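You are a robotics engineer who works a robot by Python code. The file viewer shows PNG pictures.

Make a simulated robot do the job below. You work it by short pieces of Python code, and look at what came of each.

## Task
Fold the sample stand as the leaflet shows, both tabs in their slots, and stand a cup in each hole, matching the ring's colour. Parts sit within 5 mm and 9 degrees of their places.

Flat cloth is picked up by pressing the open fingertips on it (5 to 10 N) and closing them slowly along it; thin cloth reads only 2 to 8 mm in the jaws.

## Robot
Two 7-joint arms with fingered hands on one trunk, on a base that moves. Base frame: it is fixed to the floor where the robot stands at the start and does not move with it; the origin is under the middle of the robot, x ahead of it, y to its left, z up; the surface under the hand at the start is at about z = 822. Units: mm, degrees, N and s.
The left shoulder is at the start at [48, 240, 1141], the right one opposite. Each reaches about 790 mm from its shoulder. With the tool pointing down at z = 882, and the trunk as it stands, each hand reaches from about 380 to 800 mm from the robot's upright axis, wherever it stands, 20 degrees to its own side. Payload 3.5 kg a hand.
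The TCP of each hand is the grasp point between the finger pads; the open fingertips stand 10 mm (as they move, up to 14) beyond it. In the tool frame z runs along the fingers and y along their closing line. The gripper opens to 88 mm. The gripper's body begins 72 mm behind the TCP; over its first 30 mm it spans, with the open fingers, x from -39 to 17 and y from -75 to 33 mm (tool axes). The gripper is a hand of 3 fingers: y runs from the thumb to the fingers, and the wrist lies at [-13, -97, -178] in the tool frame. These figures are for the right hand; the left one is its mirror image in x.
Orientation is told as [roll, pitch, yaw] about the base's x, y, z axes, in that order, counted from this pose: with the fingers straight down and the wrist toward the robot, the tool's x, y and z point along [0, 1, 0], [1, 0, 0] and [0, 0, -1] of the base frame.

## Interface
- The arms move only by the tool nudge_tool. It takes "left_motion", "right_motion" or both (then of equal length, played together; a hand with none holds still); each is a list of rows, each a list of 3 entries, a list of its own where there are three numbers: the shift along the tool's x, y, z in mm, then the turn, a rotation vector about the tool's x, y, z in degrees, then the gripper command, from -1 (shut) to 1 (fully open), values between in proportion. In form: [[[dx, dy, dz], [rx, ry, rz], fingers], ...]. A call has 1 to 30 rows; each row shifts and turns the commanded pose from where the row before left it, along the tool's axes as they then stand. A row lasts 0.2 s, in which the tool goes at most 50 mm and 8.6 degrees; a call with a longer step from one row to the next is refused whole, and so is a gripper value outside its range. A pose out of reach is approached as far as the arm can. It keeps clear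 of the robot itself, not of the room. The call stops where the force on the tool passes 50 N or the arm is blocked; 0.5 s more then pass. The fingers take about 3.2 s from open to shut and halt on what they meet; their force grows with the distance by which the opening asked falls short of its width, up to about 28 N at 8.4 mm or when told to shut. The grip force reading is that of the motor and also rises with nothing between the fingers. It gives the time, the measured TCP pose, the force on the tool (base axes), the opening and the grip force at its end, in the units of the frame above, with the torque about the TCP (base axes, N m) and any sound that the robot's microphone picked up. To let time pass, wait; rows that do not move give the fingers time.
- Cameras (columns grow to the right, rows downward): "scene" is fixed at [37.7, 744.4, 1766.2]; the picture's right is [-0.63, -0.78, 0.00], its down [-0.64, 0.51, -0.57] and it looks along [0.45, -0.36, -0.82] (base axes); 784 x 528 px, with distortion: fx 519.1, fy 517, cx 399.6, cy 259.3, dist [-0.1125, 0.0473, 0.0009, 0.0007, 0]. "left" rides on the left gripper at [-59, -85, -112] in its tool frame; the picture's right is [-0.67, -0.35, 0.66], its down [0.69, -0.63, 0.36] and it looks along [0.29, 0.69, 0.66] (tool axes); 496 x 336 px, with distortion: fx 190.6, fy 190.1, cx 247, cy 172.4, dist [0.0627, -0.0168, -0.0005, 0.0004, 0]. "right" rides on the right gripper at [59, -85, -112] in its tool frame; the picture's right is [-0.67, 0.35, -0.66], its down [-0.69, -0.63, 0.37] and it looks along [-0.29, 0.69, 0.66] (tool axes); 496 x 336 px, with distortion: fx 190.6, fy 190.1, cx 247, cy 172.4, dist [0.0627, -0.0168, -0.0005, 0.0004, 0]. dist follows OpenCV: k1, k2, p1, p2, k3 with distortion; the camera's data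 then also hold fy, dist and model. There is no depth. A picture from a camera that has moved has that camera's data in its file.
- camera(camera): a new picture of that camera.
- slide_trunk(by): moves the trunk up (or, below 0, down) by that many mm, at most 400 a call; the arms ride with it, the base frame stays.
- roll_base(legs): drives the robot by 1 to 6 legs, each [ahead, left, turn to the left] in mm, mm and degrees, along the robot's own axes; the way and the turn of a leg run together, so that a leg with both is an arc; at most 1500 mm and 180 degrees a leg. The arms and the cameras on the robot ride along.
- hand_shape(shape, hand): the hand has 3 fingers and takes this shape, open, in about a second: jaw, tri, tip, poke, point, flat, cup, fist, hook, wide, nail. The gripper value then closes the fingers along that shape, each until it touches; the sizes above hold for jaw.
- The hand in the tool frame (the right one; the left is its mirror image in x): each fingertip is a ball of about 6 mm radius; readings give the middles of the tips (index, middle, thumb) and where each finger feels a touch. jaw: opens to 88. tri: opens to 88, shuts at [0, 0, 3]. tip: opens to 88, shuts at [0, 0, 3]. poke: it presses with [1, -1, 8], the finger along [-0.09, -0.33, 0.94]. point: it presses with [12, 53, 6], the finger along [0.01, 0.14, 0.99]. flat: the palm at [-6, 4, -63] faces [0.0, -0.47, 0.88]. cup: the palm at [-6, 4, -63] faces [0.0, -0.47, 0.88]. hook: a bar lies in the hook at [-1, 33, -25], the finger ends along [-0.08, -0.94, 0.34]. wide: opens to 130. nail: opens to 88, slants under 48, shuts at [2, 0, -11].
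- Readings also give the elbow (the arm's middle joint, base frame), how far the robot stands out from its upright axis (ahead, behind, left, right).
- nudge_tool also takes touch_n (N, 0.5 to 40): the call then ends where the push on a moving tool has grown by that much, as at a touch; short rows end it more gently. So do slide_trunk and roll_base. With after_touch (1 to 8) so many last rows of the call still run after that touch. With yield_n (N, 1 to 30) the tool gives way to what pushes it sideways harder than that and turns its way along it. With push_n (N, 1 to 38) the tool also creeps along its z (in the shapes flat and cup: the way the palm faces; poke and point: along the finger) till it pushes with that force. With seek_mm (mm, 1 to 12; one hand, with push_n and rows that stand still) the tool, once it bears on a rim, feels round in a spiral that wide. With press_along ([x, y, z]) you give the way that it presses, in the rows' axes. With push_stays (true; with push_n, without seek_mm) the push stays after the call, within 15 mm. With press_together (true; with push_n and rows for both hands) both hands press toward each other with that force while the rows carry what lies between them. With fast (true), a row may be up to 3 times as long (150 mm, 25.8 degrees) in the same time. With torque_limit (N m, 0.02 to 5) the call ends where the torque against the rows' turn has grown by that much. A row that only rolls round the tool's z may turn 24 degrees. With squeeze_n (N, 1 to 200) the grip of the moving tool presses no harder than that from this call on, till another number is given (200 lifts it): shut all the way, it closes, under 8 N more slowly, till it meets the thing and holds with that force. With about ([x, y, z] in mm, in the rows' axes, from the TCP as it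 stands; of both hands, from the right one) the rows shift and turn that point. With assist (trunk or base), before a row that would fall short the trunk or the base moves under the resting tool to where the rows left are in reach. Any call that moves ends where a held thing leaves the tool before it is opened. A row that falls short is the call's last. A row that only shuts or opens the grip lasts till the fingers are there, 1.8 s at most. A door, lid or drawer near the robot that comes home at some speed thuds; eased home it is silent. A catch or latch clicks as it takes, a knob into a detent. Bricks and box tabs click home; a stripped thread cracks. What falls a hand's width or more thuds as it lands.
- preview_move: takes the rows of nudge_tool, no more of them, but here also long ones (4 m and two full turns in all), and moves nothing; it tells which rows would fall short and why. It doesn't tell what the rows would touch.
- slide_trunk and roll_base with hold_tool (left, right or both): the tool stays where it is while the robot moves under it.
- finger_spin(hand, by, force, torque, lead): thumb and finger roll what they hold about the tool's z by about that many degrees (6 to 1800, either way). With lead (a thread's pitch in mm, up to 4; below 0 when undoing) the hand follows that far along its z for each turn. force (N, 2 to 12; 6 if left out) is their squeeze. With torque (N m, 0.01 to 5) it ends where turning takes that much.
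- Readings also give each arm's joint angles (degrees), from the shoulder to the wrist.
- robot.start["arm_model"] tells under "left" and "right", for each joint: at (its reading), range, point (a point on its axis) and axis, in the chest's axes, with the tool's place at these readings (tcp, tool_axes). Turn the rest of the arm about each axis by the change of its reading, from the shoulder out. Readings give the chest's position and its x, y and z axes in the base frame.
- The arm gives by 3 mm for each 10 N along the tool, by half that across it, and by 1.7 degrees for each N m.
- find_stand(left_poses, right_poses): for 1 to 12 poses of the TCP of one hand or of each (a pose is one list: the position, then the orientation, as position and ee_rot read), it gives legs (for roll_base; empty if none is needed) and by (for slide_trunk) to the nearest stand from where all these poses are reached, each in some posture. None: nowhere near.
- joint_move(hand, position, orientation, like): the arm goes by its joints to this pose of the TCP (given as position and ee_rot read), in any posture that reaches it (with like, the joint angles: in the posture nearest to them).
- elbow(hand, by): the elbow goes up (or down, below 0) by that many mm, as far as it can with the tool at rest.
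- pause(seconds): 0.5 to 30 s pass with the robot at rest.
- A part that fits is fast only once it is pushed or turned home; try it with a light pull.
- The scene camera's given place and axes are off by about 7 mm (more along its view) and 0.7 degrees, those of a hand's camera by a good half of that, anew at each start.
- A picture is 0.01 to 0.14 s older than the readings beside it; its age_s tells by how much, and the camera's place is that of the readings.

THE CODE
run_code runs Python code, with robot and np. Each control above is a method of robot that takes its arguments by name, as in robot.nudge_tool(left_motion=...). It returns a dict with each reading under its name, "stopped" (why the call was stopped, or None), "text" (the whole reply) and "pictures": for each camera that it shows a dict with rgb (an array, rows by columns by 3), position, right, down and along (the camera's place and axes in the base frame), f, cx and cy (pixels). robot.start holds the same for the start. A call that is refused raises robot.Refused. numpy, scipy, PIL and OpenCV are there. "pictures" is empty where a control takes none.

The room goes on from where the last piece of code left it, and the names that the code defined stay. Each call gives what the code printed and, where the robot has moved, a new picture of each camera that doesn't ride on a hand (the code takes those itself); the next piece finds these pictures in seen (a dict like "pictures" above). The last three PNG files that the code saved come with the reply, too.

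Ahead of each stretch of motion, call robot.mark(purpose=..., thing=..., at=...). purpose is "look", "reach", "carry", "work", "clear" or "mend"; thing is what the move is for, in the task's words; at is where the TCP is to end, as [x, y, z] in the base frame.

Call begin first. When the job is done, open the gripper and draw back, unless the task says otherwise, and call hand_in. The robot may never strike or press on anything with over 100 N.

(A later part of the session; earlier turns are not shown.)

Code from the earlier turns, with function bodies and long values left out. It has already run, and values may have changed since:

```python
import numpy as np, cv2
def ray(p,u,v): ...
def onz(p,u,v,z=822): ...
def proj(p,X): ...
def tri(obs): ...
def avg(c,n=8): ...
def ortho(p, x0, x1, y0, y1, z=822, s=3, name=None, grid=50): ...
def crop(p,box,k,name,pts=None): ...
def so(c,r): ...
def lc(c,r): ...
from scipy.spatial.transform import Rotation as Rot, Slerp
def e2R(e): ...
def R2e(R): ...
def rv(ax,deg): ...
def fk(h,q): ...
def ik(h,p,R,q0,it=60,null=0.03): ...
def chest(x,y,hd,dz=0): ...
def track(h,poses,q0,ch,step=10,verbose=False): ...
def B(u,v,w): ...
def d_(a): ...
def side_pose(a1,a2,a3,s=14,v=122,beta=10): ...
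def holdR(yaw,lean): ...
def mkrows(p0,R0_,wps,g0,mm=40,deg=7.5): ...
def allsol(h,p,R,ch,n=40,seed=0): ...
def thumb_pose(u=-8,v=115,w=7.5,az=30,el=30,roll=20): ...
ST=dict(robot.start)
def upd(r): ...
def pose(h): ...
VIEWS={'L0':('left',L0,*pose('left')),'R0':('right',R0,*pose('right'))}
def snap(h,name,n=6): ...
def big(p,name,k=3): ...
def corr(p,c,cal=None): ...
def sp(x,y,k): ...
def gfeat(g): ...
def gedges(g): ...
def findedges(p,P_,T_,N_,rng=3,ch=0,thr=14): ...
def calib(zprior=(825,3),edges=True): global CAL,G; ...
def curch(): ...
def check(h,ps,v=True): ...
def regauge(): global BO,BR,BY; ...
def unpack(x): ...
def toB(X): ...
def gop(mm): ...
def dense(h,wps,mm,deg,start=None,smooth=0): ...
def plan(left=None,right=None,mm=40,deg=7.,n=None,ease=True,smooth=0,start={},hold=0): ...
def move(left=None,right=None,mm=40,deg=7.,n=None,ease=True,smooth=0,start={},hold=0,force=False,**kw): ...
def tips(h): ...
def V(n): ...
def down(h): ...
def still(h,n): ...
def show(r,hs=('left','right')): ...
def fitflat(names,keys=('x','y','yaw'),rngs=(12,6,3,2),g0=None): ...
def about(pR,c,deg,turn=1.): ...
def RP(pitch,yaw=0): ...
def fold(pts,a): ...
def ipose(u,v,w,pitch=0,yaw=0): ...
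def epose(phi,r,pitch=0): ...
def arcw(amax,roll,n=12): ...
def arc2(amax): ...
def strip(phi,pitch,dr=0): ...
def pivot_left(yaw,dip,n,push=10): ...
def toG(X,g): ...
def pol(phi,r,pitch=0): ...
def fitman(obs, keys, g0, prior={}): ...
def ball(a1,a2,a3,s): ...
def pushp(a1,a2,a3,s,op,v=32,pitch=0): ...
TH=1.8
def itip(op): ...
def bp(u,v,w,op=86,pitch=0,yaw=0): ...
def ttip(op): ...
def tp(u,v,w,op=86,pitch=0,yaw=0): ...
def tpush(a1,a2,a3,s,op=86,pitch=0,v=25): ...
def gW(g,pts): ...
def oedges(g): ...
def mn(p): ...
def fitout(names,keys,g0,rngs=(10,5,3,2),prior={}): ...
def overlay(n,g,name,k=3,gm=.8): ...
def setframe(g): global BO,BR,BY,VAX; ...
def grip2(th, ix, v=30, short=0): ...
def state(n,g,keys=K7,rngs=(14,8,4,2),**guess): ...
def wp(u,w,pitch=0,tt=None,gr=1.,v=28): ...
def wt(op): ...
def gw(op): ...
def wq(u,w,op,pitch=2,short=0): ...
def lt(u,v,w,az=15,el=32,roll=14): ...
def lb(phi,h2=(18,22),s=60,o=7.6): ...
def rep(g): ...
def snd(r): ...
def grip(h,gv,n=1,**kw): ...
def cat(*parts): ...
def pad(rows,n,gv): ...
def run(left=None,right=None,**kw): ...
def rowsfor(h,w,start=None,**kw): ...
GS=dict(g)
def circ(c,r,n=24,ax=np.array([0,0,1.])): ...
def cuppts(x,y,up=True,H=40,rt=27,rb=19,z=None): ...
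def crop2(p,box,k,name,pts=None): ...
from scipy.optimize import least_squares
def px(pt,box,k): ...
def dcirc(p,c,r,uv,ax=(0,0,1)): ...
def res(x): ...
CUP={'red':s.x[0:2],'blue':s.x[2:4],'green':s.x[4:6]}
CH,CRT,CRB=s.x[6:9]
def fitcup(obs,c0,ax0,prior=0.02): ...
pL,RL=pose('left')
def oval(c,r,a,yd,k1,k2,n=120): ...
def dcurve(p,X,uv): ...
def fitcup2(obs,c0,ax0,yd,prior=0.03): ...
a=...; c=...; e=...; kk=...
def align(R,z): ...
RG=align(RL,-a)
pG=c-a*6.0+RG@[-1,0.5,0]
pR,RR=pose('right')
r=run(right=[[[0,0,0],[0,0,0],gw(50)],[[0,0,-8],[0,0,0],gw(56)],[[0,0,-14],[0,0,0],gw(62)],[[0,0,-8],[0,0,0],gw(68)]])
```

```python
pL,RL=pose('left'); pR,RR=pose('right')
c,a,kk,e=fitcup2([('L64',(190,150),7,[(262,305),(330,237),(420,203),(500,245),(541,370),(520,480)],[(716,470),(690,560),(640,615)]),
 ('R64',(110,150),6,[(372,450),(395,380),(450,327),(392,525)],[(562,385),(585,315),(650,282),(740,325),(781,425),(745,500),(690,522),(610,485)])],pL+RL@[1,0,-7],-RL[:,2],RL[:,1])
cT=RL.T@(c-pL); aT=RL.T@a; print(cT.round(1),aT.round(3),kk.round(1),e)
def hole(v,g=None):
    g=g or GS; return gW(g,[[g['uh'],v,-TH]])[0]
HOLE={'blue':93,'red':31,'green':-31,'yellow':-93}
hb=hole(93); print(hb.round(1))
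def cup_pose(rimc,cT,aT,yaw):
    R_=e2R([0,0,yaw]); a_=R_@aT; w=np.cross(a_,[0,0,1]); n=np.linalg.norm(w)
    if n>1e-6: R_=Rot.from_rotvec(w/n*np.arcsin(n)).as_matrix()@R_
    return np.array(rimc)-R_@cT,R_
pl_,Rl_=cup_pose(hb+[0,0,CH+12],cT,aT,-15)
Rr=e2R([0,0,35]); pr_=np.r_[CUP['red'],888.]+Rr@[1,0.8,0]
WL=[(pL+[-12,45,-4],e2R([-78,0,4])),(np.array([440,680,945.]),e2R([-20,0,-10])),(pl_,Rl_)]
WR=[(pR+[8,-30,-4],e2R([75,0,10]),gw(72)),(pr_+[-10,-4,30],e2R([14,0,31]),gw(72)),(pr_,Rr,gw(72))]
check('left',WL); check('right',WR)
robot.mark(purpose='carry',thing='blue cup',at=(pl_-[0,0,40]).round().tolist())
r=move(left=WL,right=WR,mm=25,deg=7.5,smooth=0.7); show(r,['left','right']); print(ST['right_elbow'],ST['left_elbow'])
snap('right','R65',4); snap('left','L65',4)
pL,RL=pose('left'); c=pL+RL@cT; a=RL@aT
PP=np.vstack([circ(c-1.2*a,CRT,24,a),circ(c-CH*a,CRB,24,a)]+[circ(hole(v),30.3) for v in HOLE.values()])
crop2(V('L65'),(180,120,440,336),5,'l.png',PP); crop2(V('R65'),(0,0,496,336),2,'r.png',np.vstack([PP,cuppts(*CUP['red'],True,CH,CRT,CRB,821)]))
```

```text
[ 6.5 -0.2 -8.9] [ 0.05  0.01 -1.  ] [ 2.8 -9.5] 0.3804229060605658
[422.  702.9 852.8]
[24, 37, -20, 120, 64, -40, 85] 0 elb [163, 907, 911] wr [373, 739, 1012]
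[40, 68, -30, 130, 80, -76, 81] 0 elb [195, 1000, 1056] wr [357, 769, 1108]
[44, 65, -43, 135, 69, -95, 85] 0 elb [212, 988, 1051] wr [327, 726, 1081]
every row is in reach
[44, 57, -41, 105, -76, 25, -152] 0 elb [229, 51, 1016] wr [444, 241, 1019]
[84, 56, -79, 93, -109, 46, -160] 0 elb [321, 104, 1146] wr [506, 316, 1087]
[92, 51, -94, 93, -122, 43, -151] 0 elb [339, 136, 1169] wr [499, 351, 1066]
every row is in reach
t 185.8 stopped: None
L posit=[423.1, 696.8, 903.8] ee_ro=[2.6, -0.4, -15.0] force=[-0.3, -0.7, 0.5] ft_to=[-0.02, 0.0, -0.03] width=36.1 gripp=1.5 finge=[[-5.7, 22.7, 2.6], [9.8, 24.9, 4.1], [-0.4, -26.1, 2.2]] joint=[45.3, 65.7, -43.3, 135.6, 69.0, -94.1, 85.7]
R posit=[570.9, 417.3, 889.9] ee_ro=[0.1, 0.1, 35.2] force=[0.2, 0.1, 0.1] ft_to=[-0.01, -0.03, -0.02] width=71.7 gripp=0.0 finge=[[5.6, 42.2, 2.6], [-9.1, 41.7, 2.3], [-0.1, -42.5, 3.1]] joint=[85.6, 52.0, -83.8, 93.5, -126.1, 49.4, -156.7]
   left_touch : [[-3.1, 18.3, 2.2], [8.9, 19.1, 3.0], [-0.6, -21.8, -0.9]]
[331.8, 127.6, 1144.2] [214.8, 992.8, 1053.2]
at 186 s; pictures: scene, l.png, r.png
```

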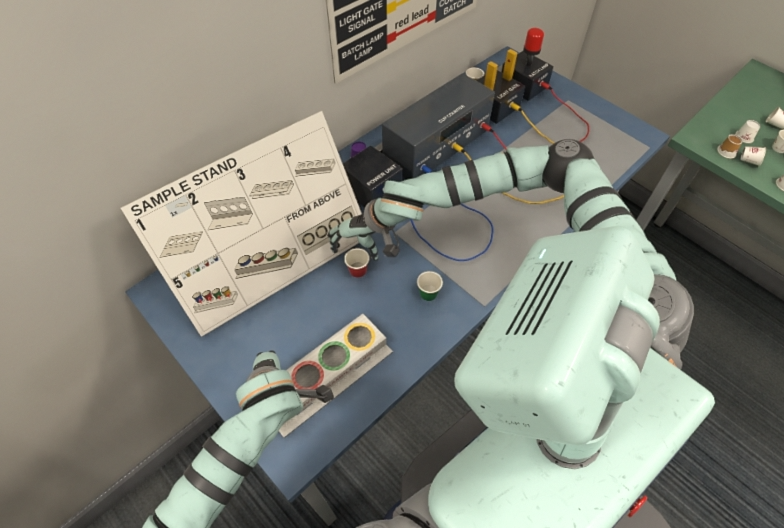

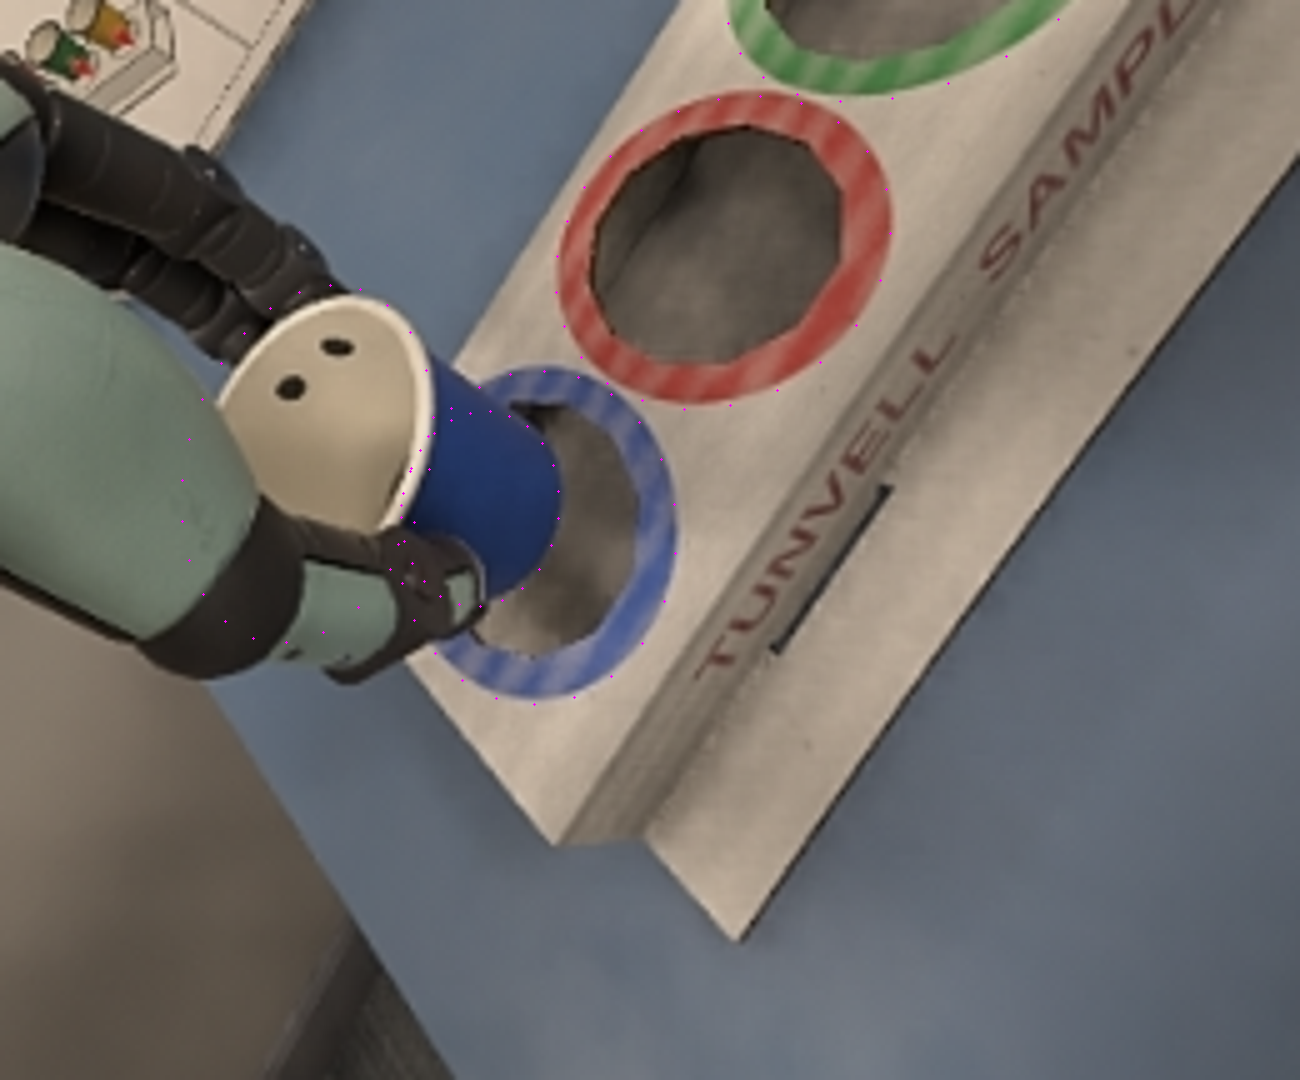

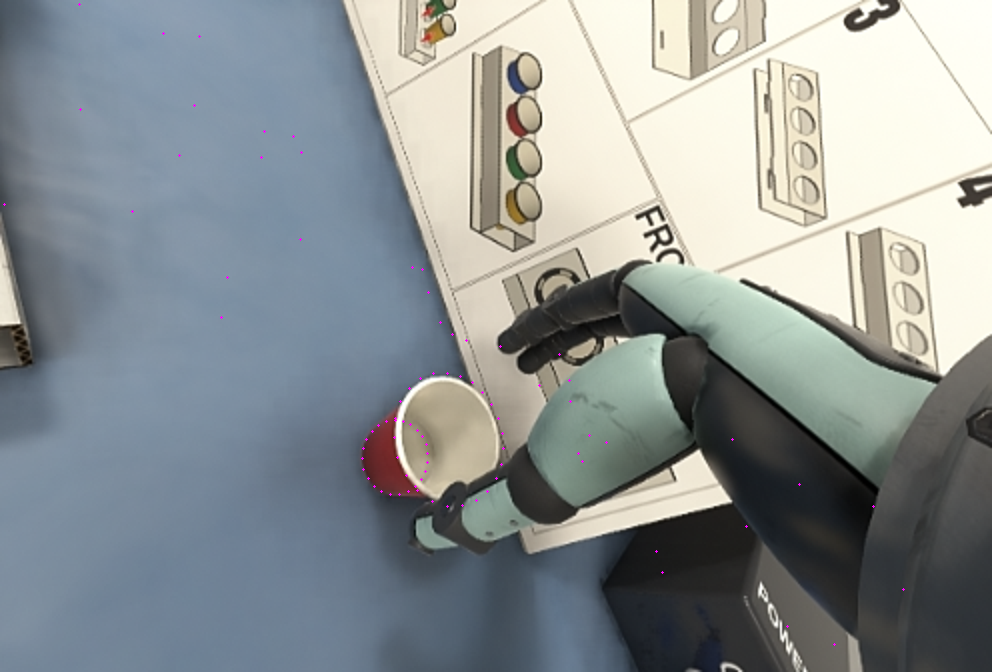

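```python
pL,RL=pose('left')
pd,Rd=cup_pose(np.r_[hb[:2]+[0.2,-0.5],873.3],cT,aT,-15)
robot.mark(purpose='carry',thing='blue cup',at=pd.round().tolist())
r=move(left=[(np.r_[pd[:2],pL[2]-8],Rd),(pd,Rd)],mm=5,ease=False,touch_n=2.5); show(r,['left'])
snap('left','L66',2); crop2(V('L66'),(180,120,440,336),4,'c.png')
if abs(pose('left')[0][2]-pd[2])<4:
    robot.mark(purpose='clear',thing='blue cup',at=(pd+[0,0,30]).round().tolist())
    r=grip('left',gop(66),1); show(r,['left'])
    snap('left','L67',3)
    PP=np.vstack([circ(np.r_[hb[:2],822.3+CH-1.2],CRT)]+[circ(hole(v),30.3) for v in HOLE.values()])
    crop2(V('L67'),(180,120,440,336),4,'l.png',PP)
```

```text
t 188.4 stopped: stopped in row 8 (left hand): the force on the tool changed by as much as was asked; the commanded pose now lies on the row's line, as far along as the tool got
L posit=[420.5, 698.0, 864.1] ee_ro=[3.0, -0.3, -15.3] force=[0.0, 0.0, 1.7] ft_to=[-0.01, 0.03, 0.0] width=36.1 gripp=1.4 finge=[[-5.7, 22.7, 2.6], [9.8, 24.9, 4.1], [-0.4, -26.1, 2.2]] joint=[40.3, 63.2, -45.9, 133.6, 60.0, -90.5, 83.6]
   left_touch : [[-2.1, 18.3, 2.5], [9.6, 18.7, 2.5], [-1.2, -26.0, 3.9]]
   stopped in row 8 (left hand) : the force on the tool changed by as much as was asked; the commanded pose now lies on the row's line, as far along as the tool got
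t 190.6 stopped: None
L posit=[420.7, 697.3, 864.6] ee_ro=[3.0, -0.4, -15.3] force=[-0.1, 0.3, 0.0] ft_to=[-0.01, -0.02, 0.01] width=67.5 gripp=0.1 finge=[[-5.5, 39.3, 4.5], [10.2, 38.9, 2.7], [0.3, -40.2, 3.2]] joint=[40.4, 63.0, -45.9, 133.8, 60.0, -90.9, 83.9]
   left_mean force : [0.23, -0.09, 0.61]
   right_mean force : [-0.01, -0.16, -0.21]
at 191 s; pictures: scene, c.png, l.png
```

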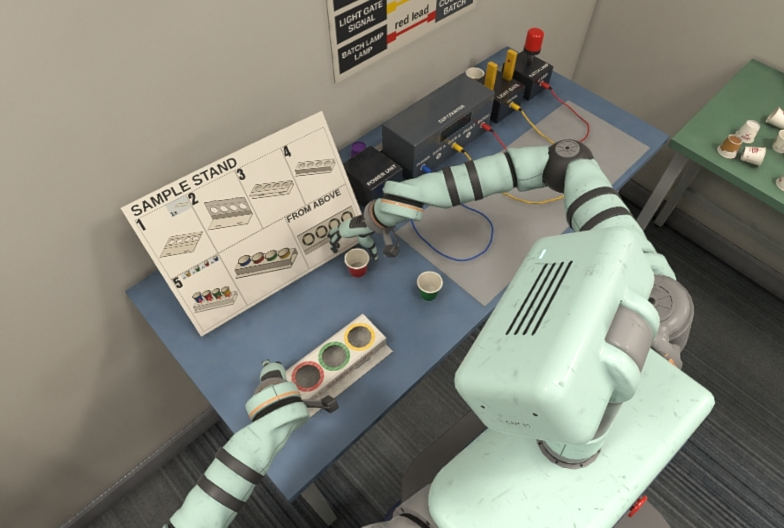

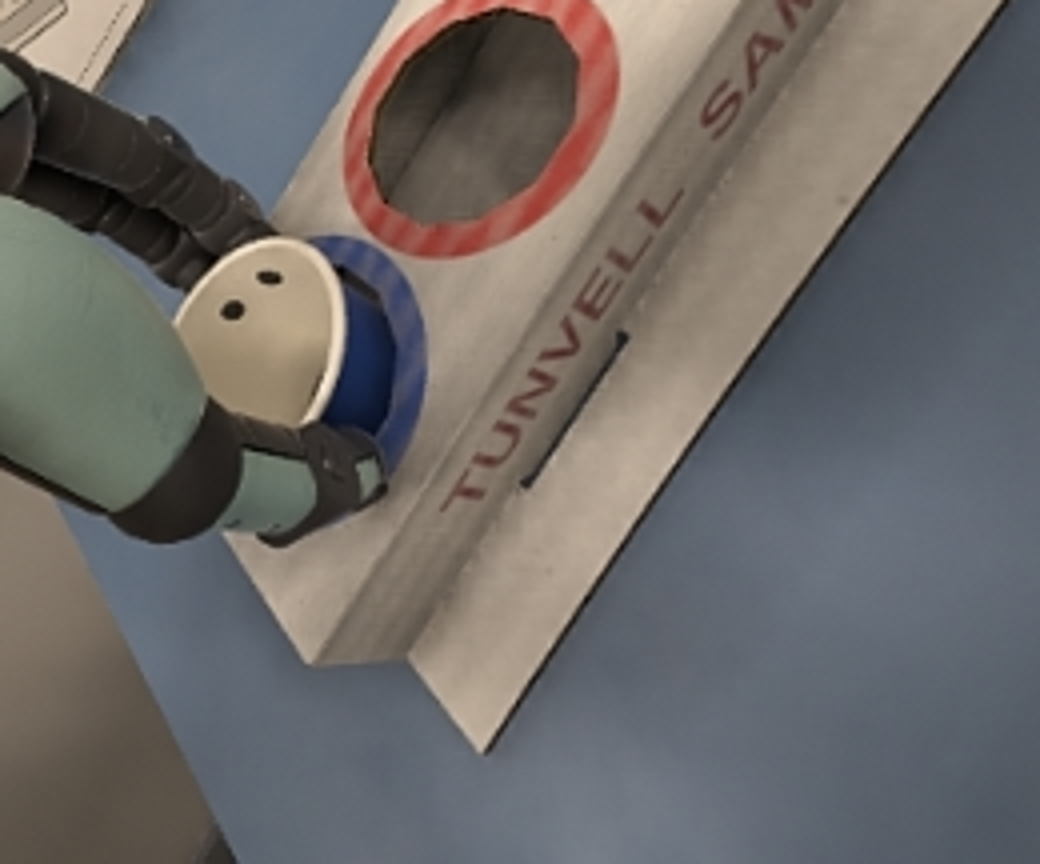

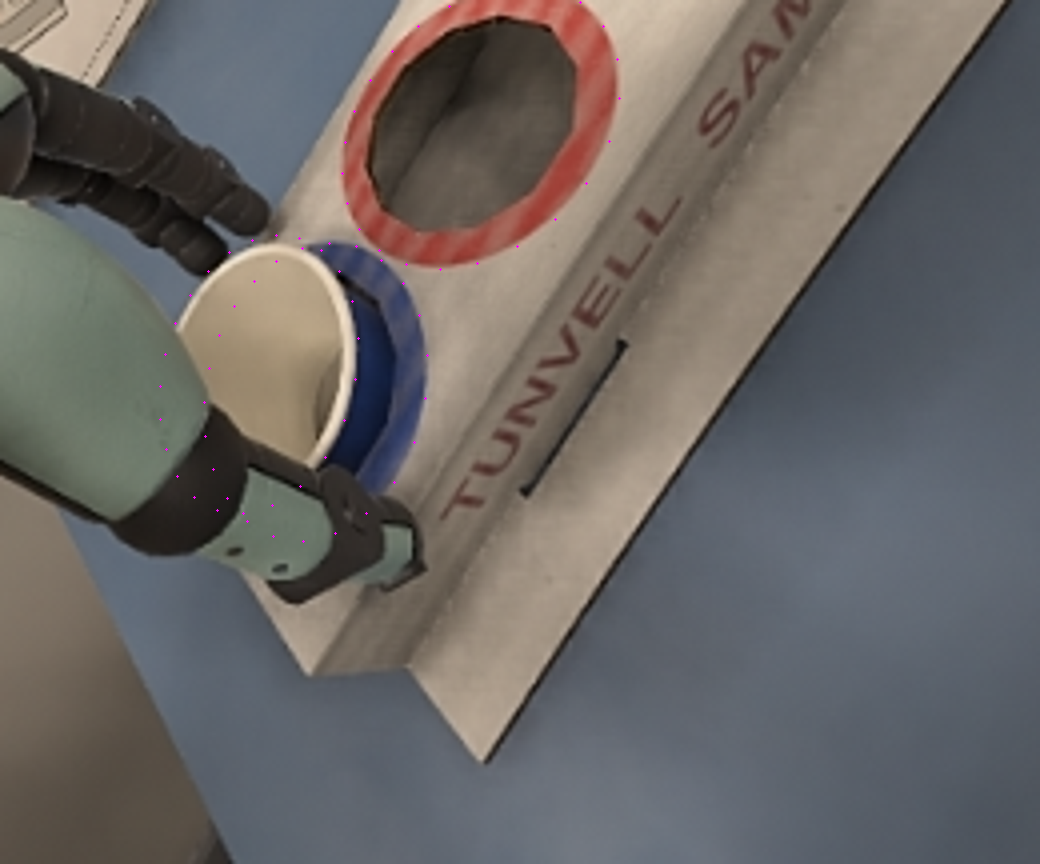

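```python
pL,RL=pose('left'); pR,RR=pose('right')
WL=[(pL+[0,0,35],RL,gop(70)),(np.array([430,790,965.]),e2R([-35,0,-8]),gop(70))]
check('left',WL)
crop2(V('R65'),(160,160,280,280),8,'c.png',cuppts(*CUP['red'],True,CH,CRT,CRB,821))
pg=np.r_[CUP['red'],864.]+Rr@[1,0.5,0]
robot.mark(purpose='reach',thing='red cup',at=pg.round().tolist())
r=run(left=rowsfor('left',WL,mm=25,smooth=0.4),right=rowsfor('right',[(pg,Rr,gw(64))],mm=8)); show(r,['left','right']); print(ST['left_elbow'])
snap('left','L68',4); snap('right','R68',2)
PP=np.vstack([circ(np.r_[hb[:2],822.3+CH-1.2],CRT)]+[circ(hole(v),30.3) for v in HOLE.values()])
crop2(V('L68'),(230,150,450,336),5,'l.png',PP)
crop2(V('R68'),(160,160,280,280),8,'r.png',cuppts(*CUP['red'],True,CH,CRT,CRB,821))
```

```text
[45, 65, -44, 135, 68, -94, 85] 0 elb [212, 989, 1051] wr [327, 726, 1077]
[14, 92, -14, 119, 114, -39, 37] 0 elb [98, 1045, 1149] wr [350, 915, 1103]
every row is in reach
t 193.3 stopped: None
L posit=[429.1, 792.7, 963.9] ee_ro=[-35.0, 0.2, -7.9] force=[0.3, 0.0, 0.8] ft_to=[0.02, 0.02, 0.01] width=71.0 gripp=0.0 finge=[[-4.5, 41.2, 4.1], [10.3, 41.1, 3.2], [0.2, -42.1, 2.6]] joint=[13.2, 92.4, -12.8, 119.9, 113.9, -39.6, 38.4]
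R posit=[571.8, 415.6, 863.1] ee_ro=[0.2, 0.1, 35.2] force=[-0.2, -0.3, -0.8] ft_to=[0.01, 0.01, 0.0] width=65.0 gripp=0.1 finge=[[4.7, 37.8, 3.2], [-7.9, 38.6, 3.5], [0.5, -39.0, 2.9]] joint=[82.9, 50.7, -84.4, 91.8, -128.0, 46.9, -155.6]
[95.6, 1045.9, 1147.0]
at 193 s; pictures: scene, c.png, l.png, r.png
```

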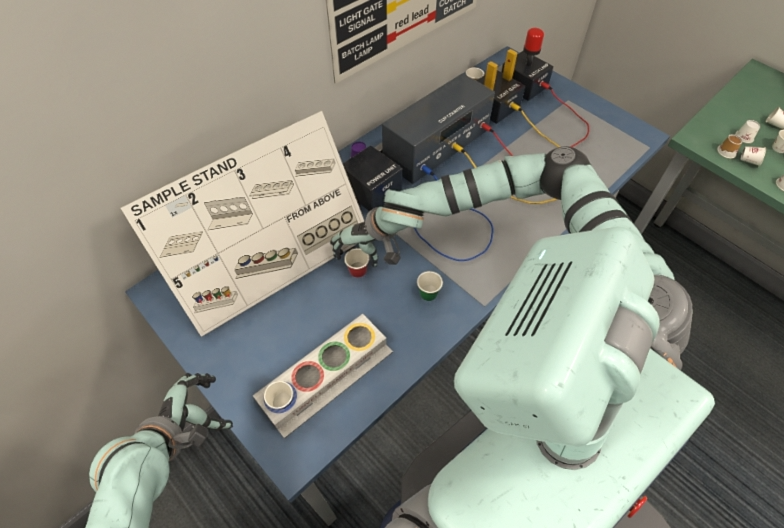

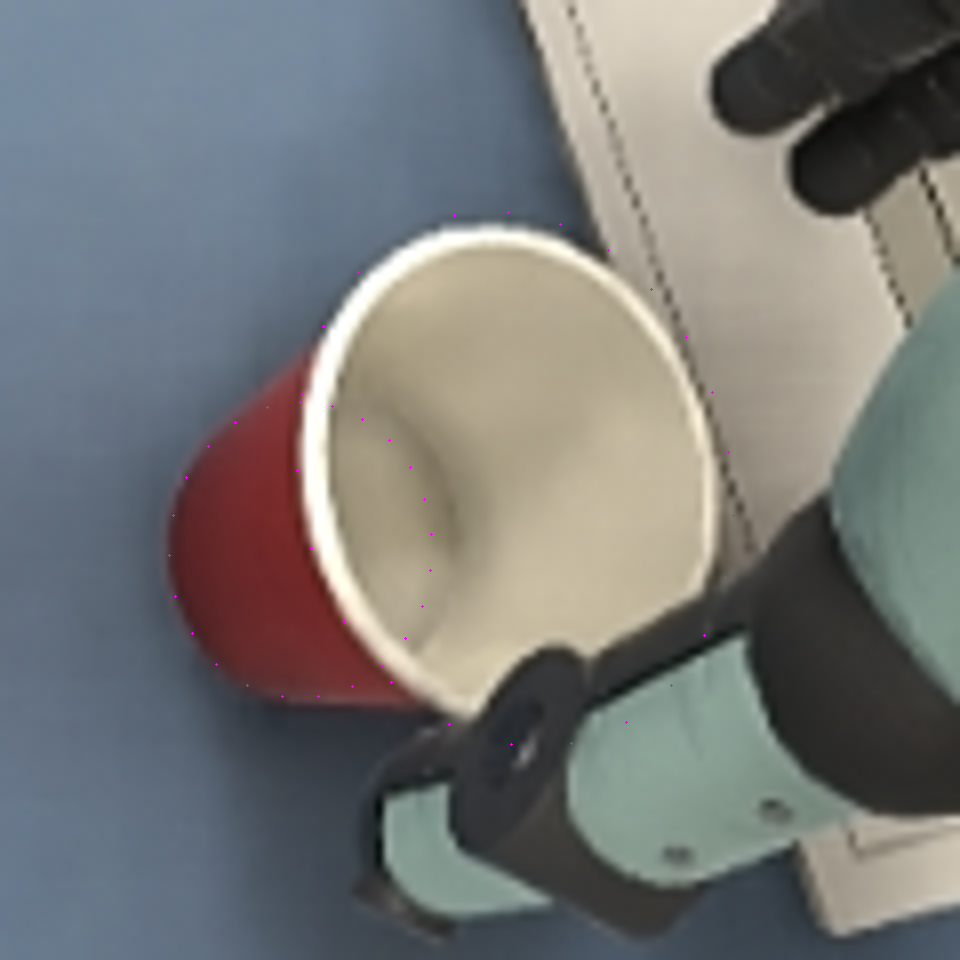

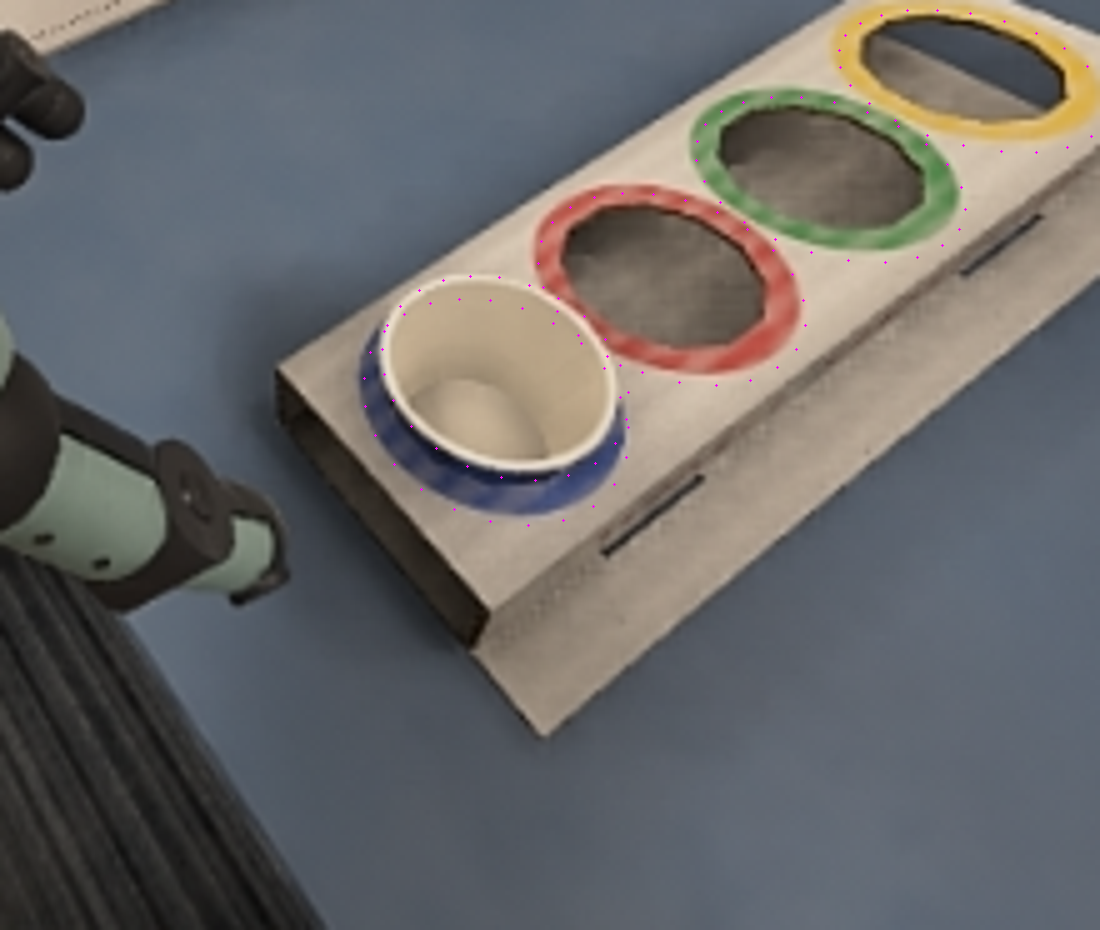

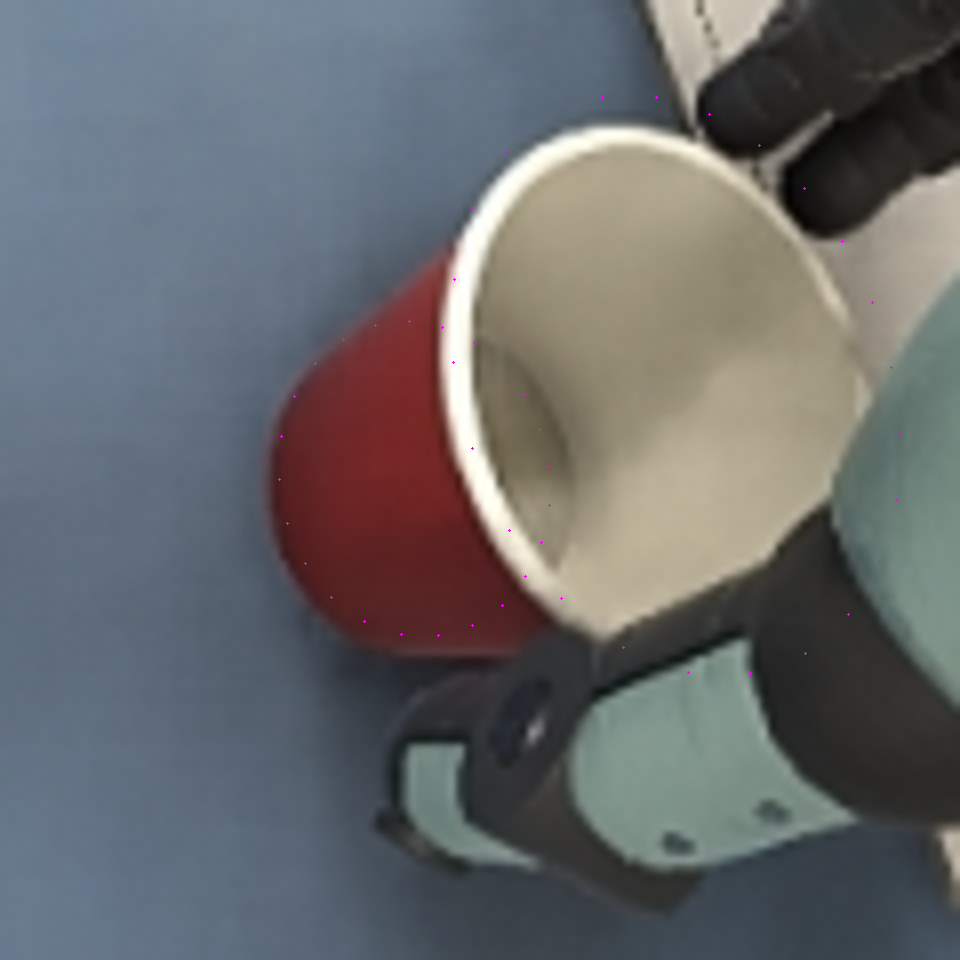

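```python
r=grip('right',gw(41),1,squeeze_n=1.5); show(r,['right'])
snap('right','R69',2); snap('left','L69',2)
crop2(V('R69'),(160,160,280,280),8,'r.png',cuppts(*CUP['red'],True,CH,CRT,CRB,821))
c,a,kk,e=fitcup2([('L68',(230,150),5,[(380,350),(400,300),(470,273),(560,298),(612,360),(618,405),(590,452),(525,474),(440,447),(392,395)],[]),
 ('L67',(180,120),4,[(185,315),(225,262),(275,242),(330,268),(356,350),(345,420),(322,462)],[])],np.r_[hb[:2],870],[0,0,1],e2R([0,0,-15])[:,1],prior=0.08)
print(c.round(1),a.round(3),kk.round(1),e)
```

```text
t 194.4 stopped: None
R posit=[571.7, 415.5, 863.1] ee_ro=[0.2, 0.1, 35.2] force=[-0.1, -0.2, 0.3] ft_to=[0.01, -0.02, 0.02] width=43.7 gripp=2.0 finge=[[4.6, 27.6, 3.1], [-8.9, 27.5, 2.7], [-0.9, -28.5, 2.6]] joint=[82.9, 50.7, -84.4, 91.8, -128.0, 46.9, -155.6]
   left_mean force : [-0.12, -0.2, 0.32]
   right_mean force : [0.17, -0.16, 0.0]
   right_touch : [[4.1, 22.8, 0.0], None, [0.0, -23.7, -0.7]]
[423.3 702.8 868.1] [-0.03  0.04  1.  ] [-3.8 -3.3] 0.5773176328415464
at 194 s; pictures: scene, r.png
```

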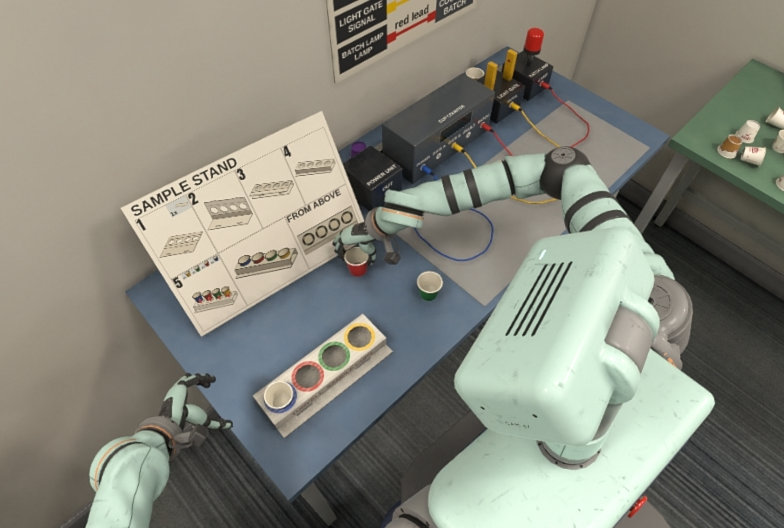

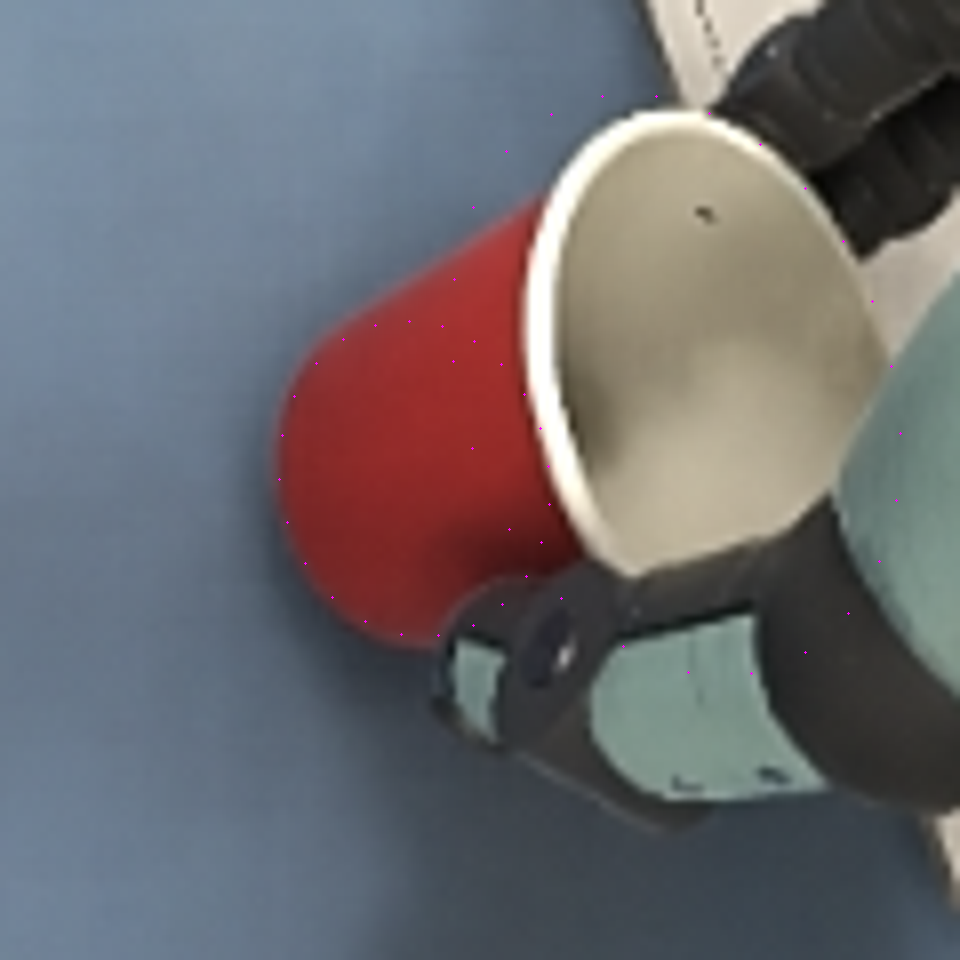

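```python
CRT=26.0
pR,RR=pose('right')
c,a,kk,e=fitcup2([('R69',(160,160),8,[(522,310),(545,205),(610,125),(680,108),(770,145),(850,245),(535,440),(590,560)],[(274,460),(290,385),(300,560),(360,628),(420,647)])],pR+RR@[-1,0,-5],[0,0,1],RR[:,1],prior=0.06)
print((RR.T@(c-pR)).round(1),(RR.T@a).round(3),kk.round(1),e,(c-a*CH).round(1))
PP=np.vstack([circ(c-1.2*a,CRT,24,a),circ(c-CH*a,CRB,24,a)])
VIEWS['S69']=('scene',avg('scene',3),None,None)
crop2(V('S69'),(320,225,400,295),10,'s.png',PP)
uv=proj(V('L69'),c)[0].astype(int); crop2(V('L69'),(uv[0]-35,uv[1]-30,uv[0]+35,uv[1]+40),12,'l.png',PP)
```

```text
[ -2.   -1.9 -10.5] [-0.11  0.04 -0.99] [ 2.7 -0.2] 0.18310137063342444 [566.5 416.  826.2]
at 194 s; pictures: s.png, l.png
```

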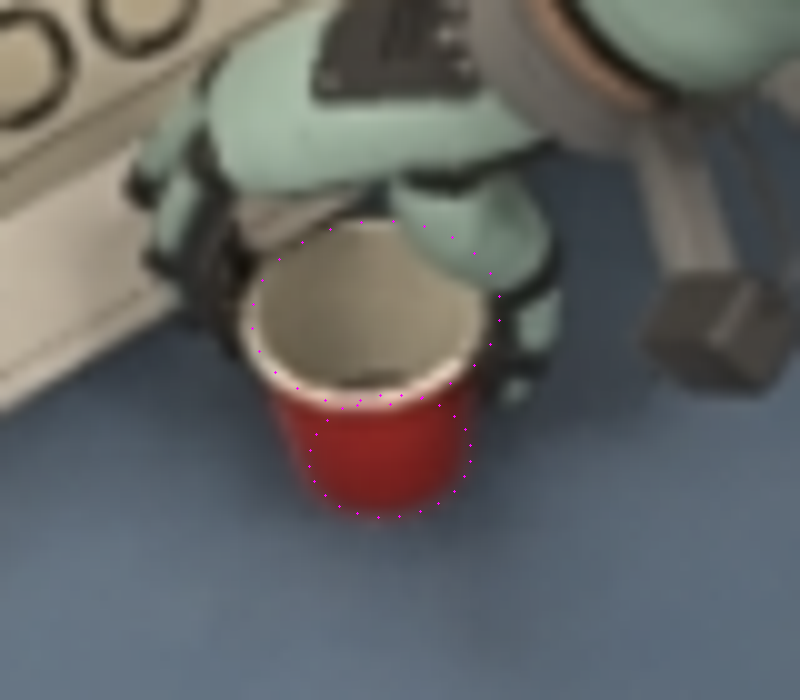

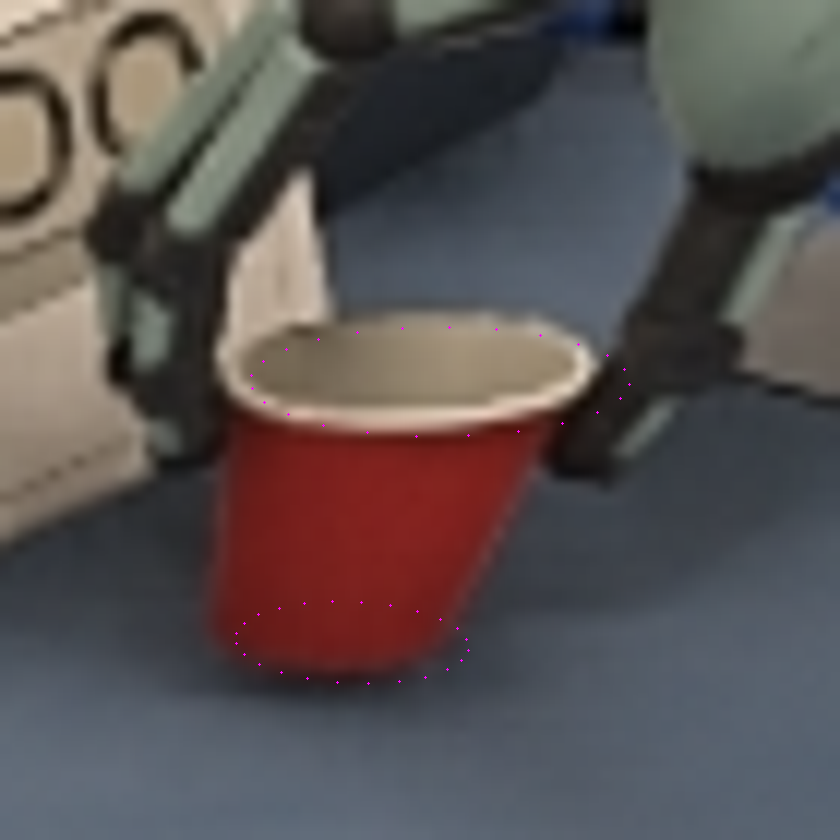

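```python
cT=np.array([-3.,-0.3,-8.5]); aT=np.array([-0.11,0.04,-0.99]); aT/=np.linalg.norm(aT)
hr=hole(31)
p1,R1=cup_pose(hr+[0,0,CH+14],cT,aT,20)
W=[(pR+[-3,0,35],RR),(np.array([500,530,925.]),e2R([3,0,28])),(p1,R1)]
check('right',W); print(R2e(R1))
robot.mark(purpose='carry',thing='red cup',at=(p1-[0,0,42]).round().tolist())
r=move(right=W,mm=25,deg=6,smooth=0.7); show(r,['right'])
snap('right','R70',3); snap('left','L70',3)
def cupov(h,cT,aT):
    p,R=pose(h); c=p+R@cT; a=R@aT
    return np.vstack([circ(c-1.2*a,CRT,24,a),circ(c-CH*a,CRB,24,a)]+[circ(hole(v),30.3) for v in HOLE.values()])
PP=cupov('right',cT,aT)
crop2(V('R70'),(100,130,290,300),6,'r.png',PP); crop2(V('L70'),(290,120,450,260),7,'l.png',PP)
```

```text
[90, 53, -89, 94, -123, 47, -154] 0 elb [335, 128, 1162] wr [497, 349, 1076]
[102, 40, -95, 104, -138, 58, -121] 0 elb [360, 203, 1201] wr [425, 465, 1102]
[117, 11, -103, 97, -142, 77, -99] 0 elb [347, 371, 1231] wr [324, 614, 1080]
every row is in reach
[-6.34 -2.3  20.13]
t 197.7 stopped: None
R posit=[424.9, 647.0, 905.2] ee_ro=[-6.5, -2.8, 19.8] force=[-0.2, 0.2, -0.8] ft_to=[-0.01, -0.01, 0.0] width=40.9 gripp=0.9 finge=[[4.4, 25.1, 2.8], [-8.9, 26.6, 2.8], [-0.9, -28.5, 2.6]] joint=[110.4, 12.4, -97.1, 97.2, -150.0, 85.2, -105.5]
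   right_touch : [[4.3, 21.3, 1.0], None, [0.3, -22.3, -0.3]]
at 198 s; pictures: scene, r.png, l.png
```

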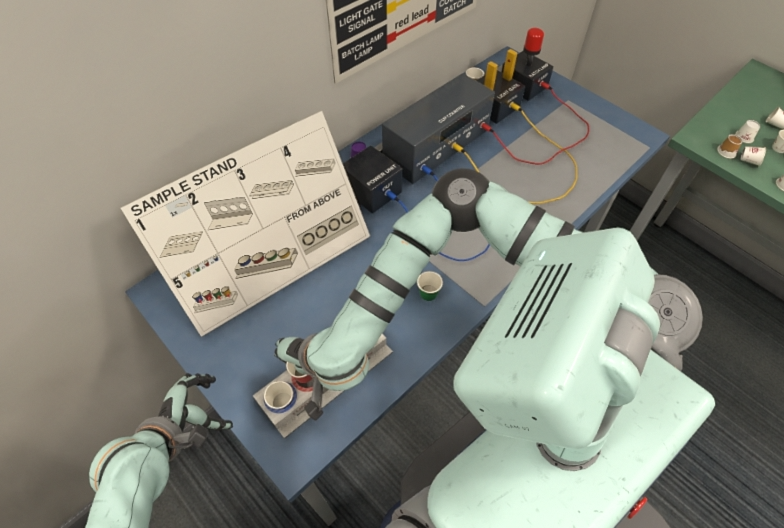

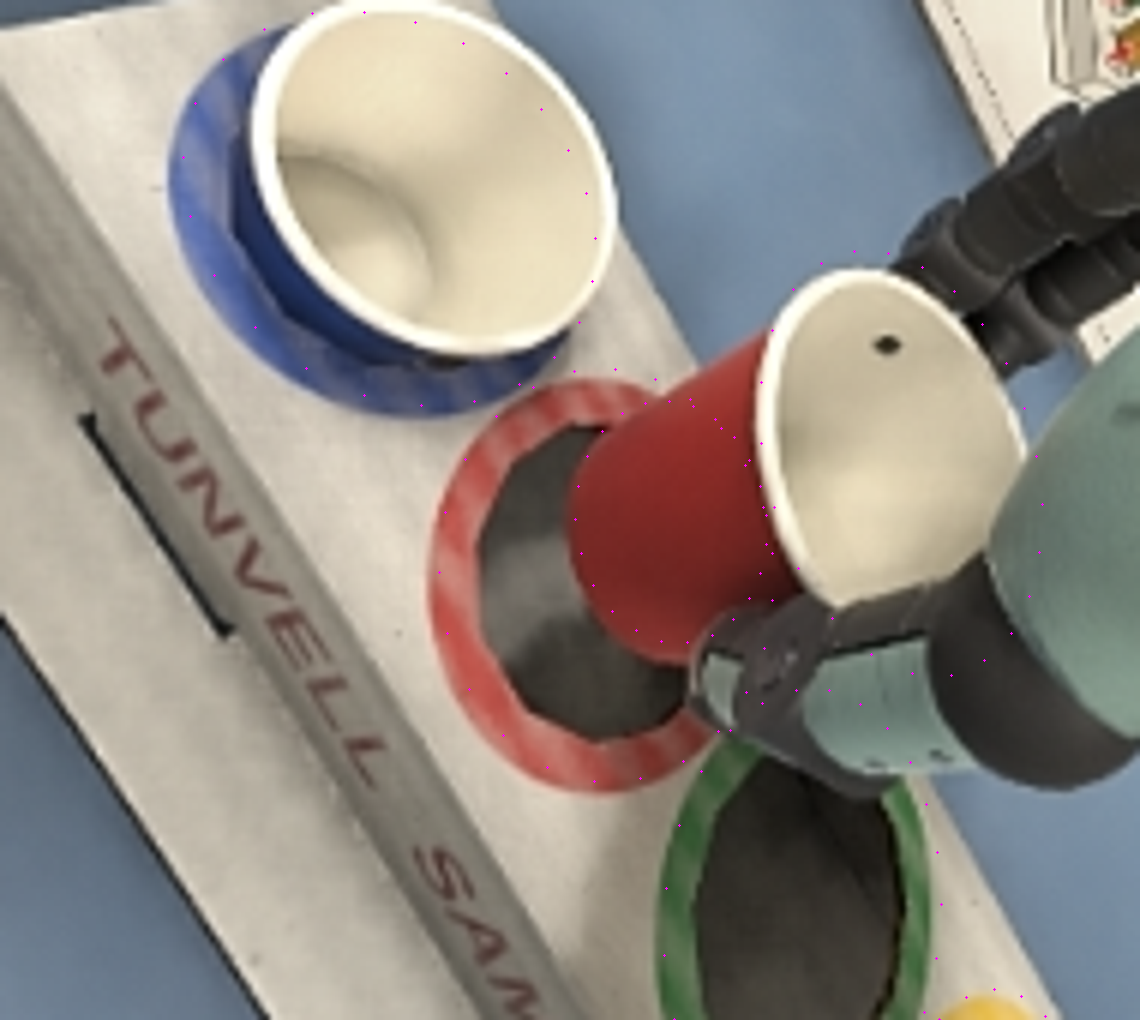

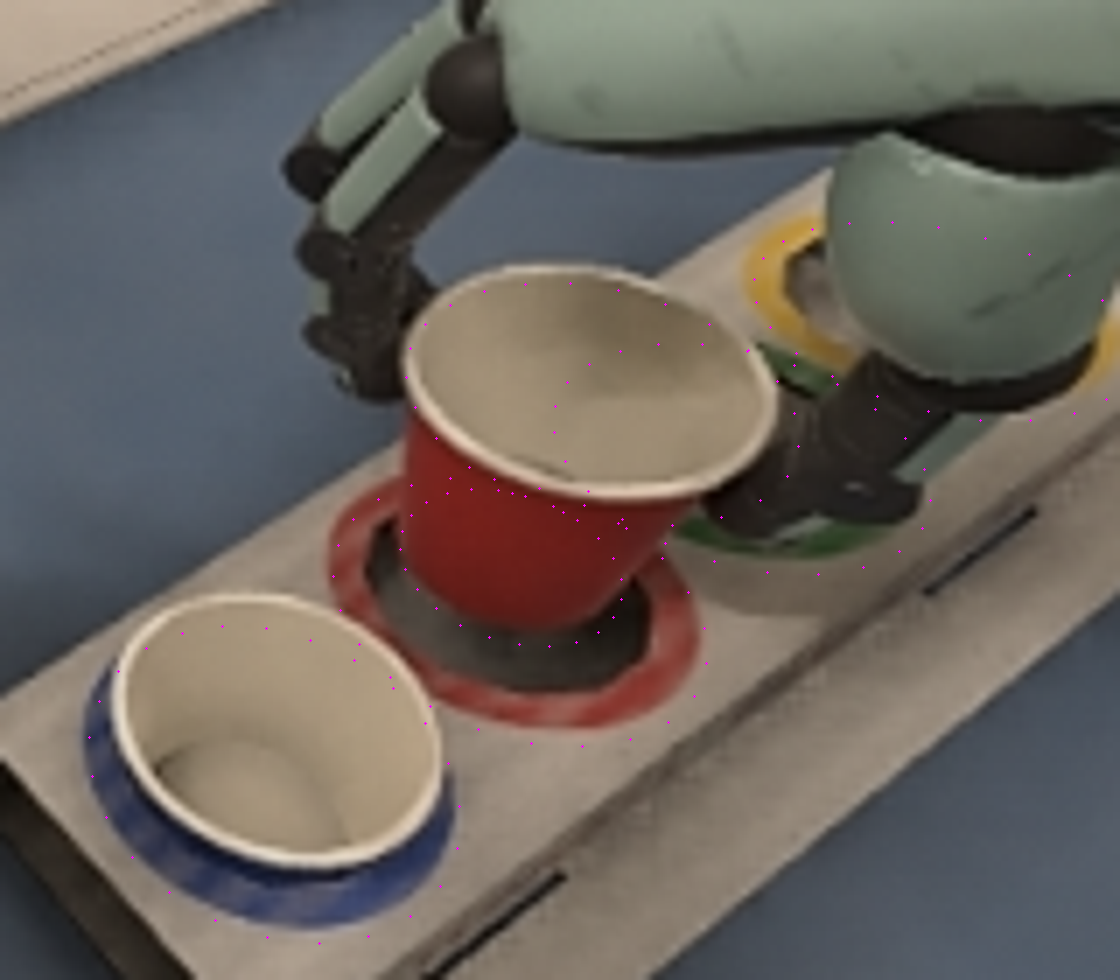

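```python
pR,RR=pose('right')
pd,Rd=cup_pose(np.r_[hr[:2],872.5],cT,aT,20); print(pR.round(1),pd.round(1))
robot.mark(purpose='carry',thing='red cup',at=pd.round().tolist())
r=move(right=[(np.r_[pd[:2],pR[2]-8],Rd),(pd,Rd)],mm=5,ease=False,touch_n=2.5); show(r,['right'])
snap('left','L71',1); crop2(V('L71'),(290,120,450,260),5,'c.png')
assert abs(pose('right')[0][2]-pd[2])<4
robot.mark(purpose='clear',thing='red cup',at=(pd+[0,0,35]).round().tolist())
r=grip('right',gw(68),1); show(r,['right'])
pR,RR=pose('right')
Rg=e2R([0,0,10]); pg=np.r_[CUP['green'],864.]+Rg@[2,0.5,0]
W=[(pR+[0,0,36],RR,gw(70)),(np.array([428,560,915.]),e2R([-3,-1,17]),gw(70)),(pg+[0,25,48],Rg,gw(70)),(pg+[0,0,26],Rg,gw(70))]
check('right',W)
robot.mark(purpose='reach',thing='green cup',at=pg.round().tolist())
r=move(right=W,mm=32,smooth=0.4); show(r,['right']); print(ST['right_elbow'])
snap('right','R72',3); snap('left','L72',3)
crop2(V('R72'),(160,160,280,280),8,'r.png',cuppts(*CUP['green'],True,CH-1.2,CRT,CRB,821))
crop2(V('L72'),(290,120,450,260),6,'l.png')
```

```text
[424.9 647.  905.2] [423.8 643.  863.7]
t 200.3 stopped: stopped in row 9 (right hand): the force on the tool changed by as much as was asked; the commanded pose now lies on the row's line, as far along as the tool got
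R posit=[423.6, 641.8, 865.0] ee_ro=[-6.5, -1.9, 20.3] force=[0.6, -0.1, 0.5] ft_to=[0.02, 0.02, 0.02] width=40.6 gripp=0.2 finge=[[4.4, 25.1, 2.8], [-8.9, 26.6, 2.8], [0.3, -27.9, 2.1]] joint=[106.3, 10.5, -100.5, 95.5, -153.2, 82.7, -102.9]
   right_touch : [[4.2, 21.6, 0.9], None, [2.2, -28.3, 5.5]]
   stopped in row 9 (right hand) : the force on the tool changed by as much as was asked; the commanded pose now lies on the row's line, as far along as the tool got
t 201.9 stopped: None
R posit=[423.5, 641.7, 864.6] ee_ro=[-6.5, -1.9, 20.3] force=[0.7, 0.3, 0.7] ft_to=[-0.01, 0.03, 0.02] width=66.9 gripp=0.0 finge=[[5.3, 38.8, 3.9], [-9.6, 39.9, 2.4], [0.3, -41.0, 1.7]] joint=[106.3, 10.4, -100.6, 95.5, -153.3, 82.8, -102.9]
   left_mean force : [0.07, -0.11, 0.01]
   right_mean force : [0.22, -0.22, 0.52]
[113, 12, -101, 97, -146, 80, -102] 0 elb [352, 363, 1215] wr [325, 613, 1075]
[116, 27, -106, 113, -146, 74, -93] 0 elb [356, 290, 1252] wr [333, 528, 1092]
[110, 65, -115, 133, -158, 65, -94] 0 elb [296, 100, 1253] wr [338, 333, 1090]
[94, 71, -103, 133, -161, 68, -104] 3 elb [277, 62, 1204] wr [338, 308, 1068]
every row is in reach
t 204.8 stopped: None
R posit=[429.9, 336.4, 887.9] ee_ro=[0.3, -0.4, 10.0] force=[0.4, -0.1, -0.6] ft_to=[-0.02, 0.0, 0.0] width=69.5 gripp=0.1 finge=[[5.5, 39.9, 2.9], [-8.7, 41.4, 2.1], [-0.5, -42.0, 2.3]] joint=[100.1, 70.2, -110.8, 133.9, -163.4, 65.7, -98.4]
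[281.1, 71.3, 1221.5]
at 205 s; pictures: scene, c.png, r.png, l.png
```

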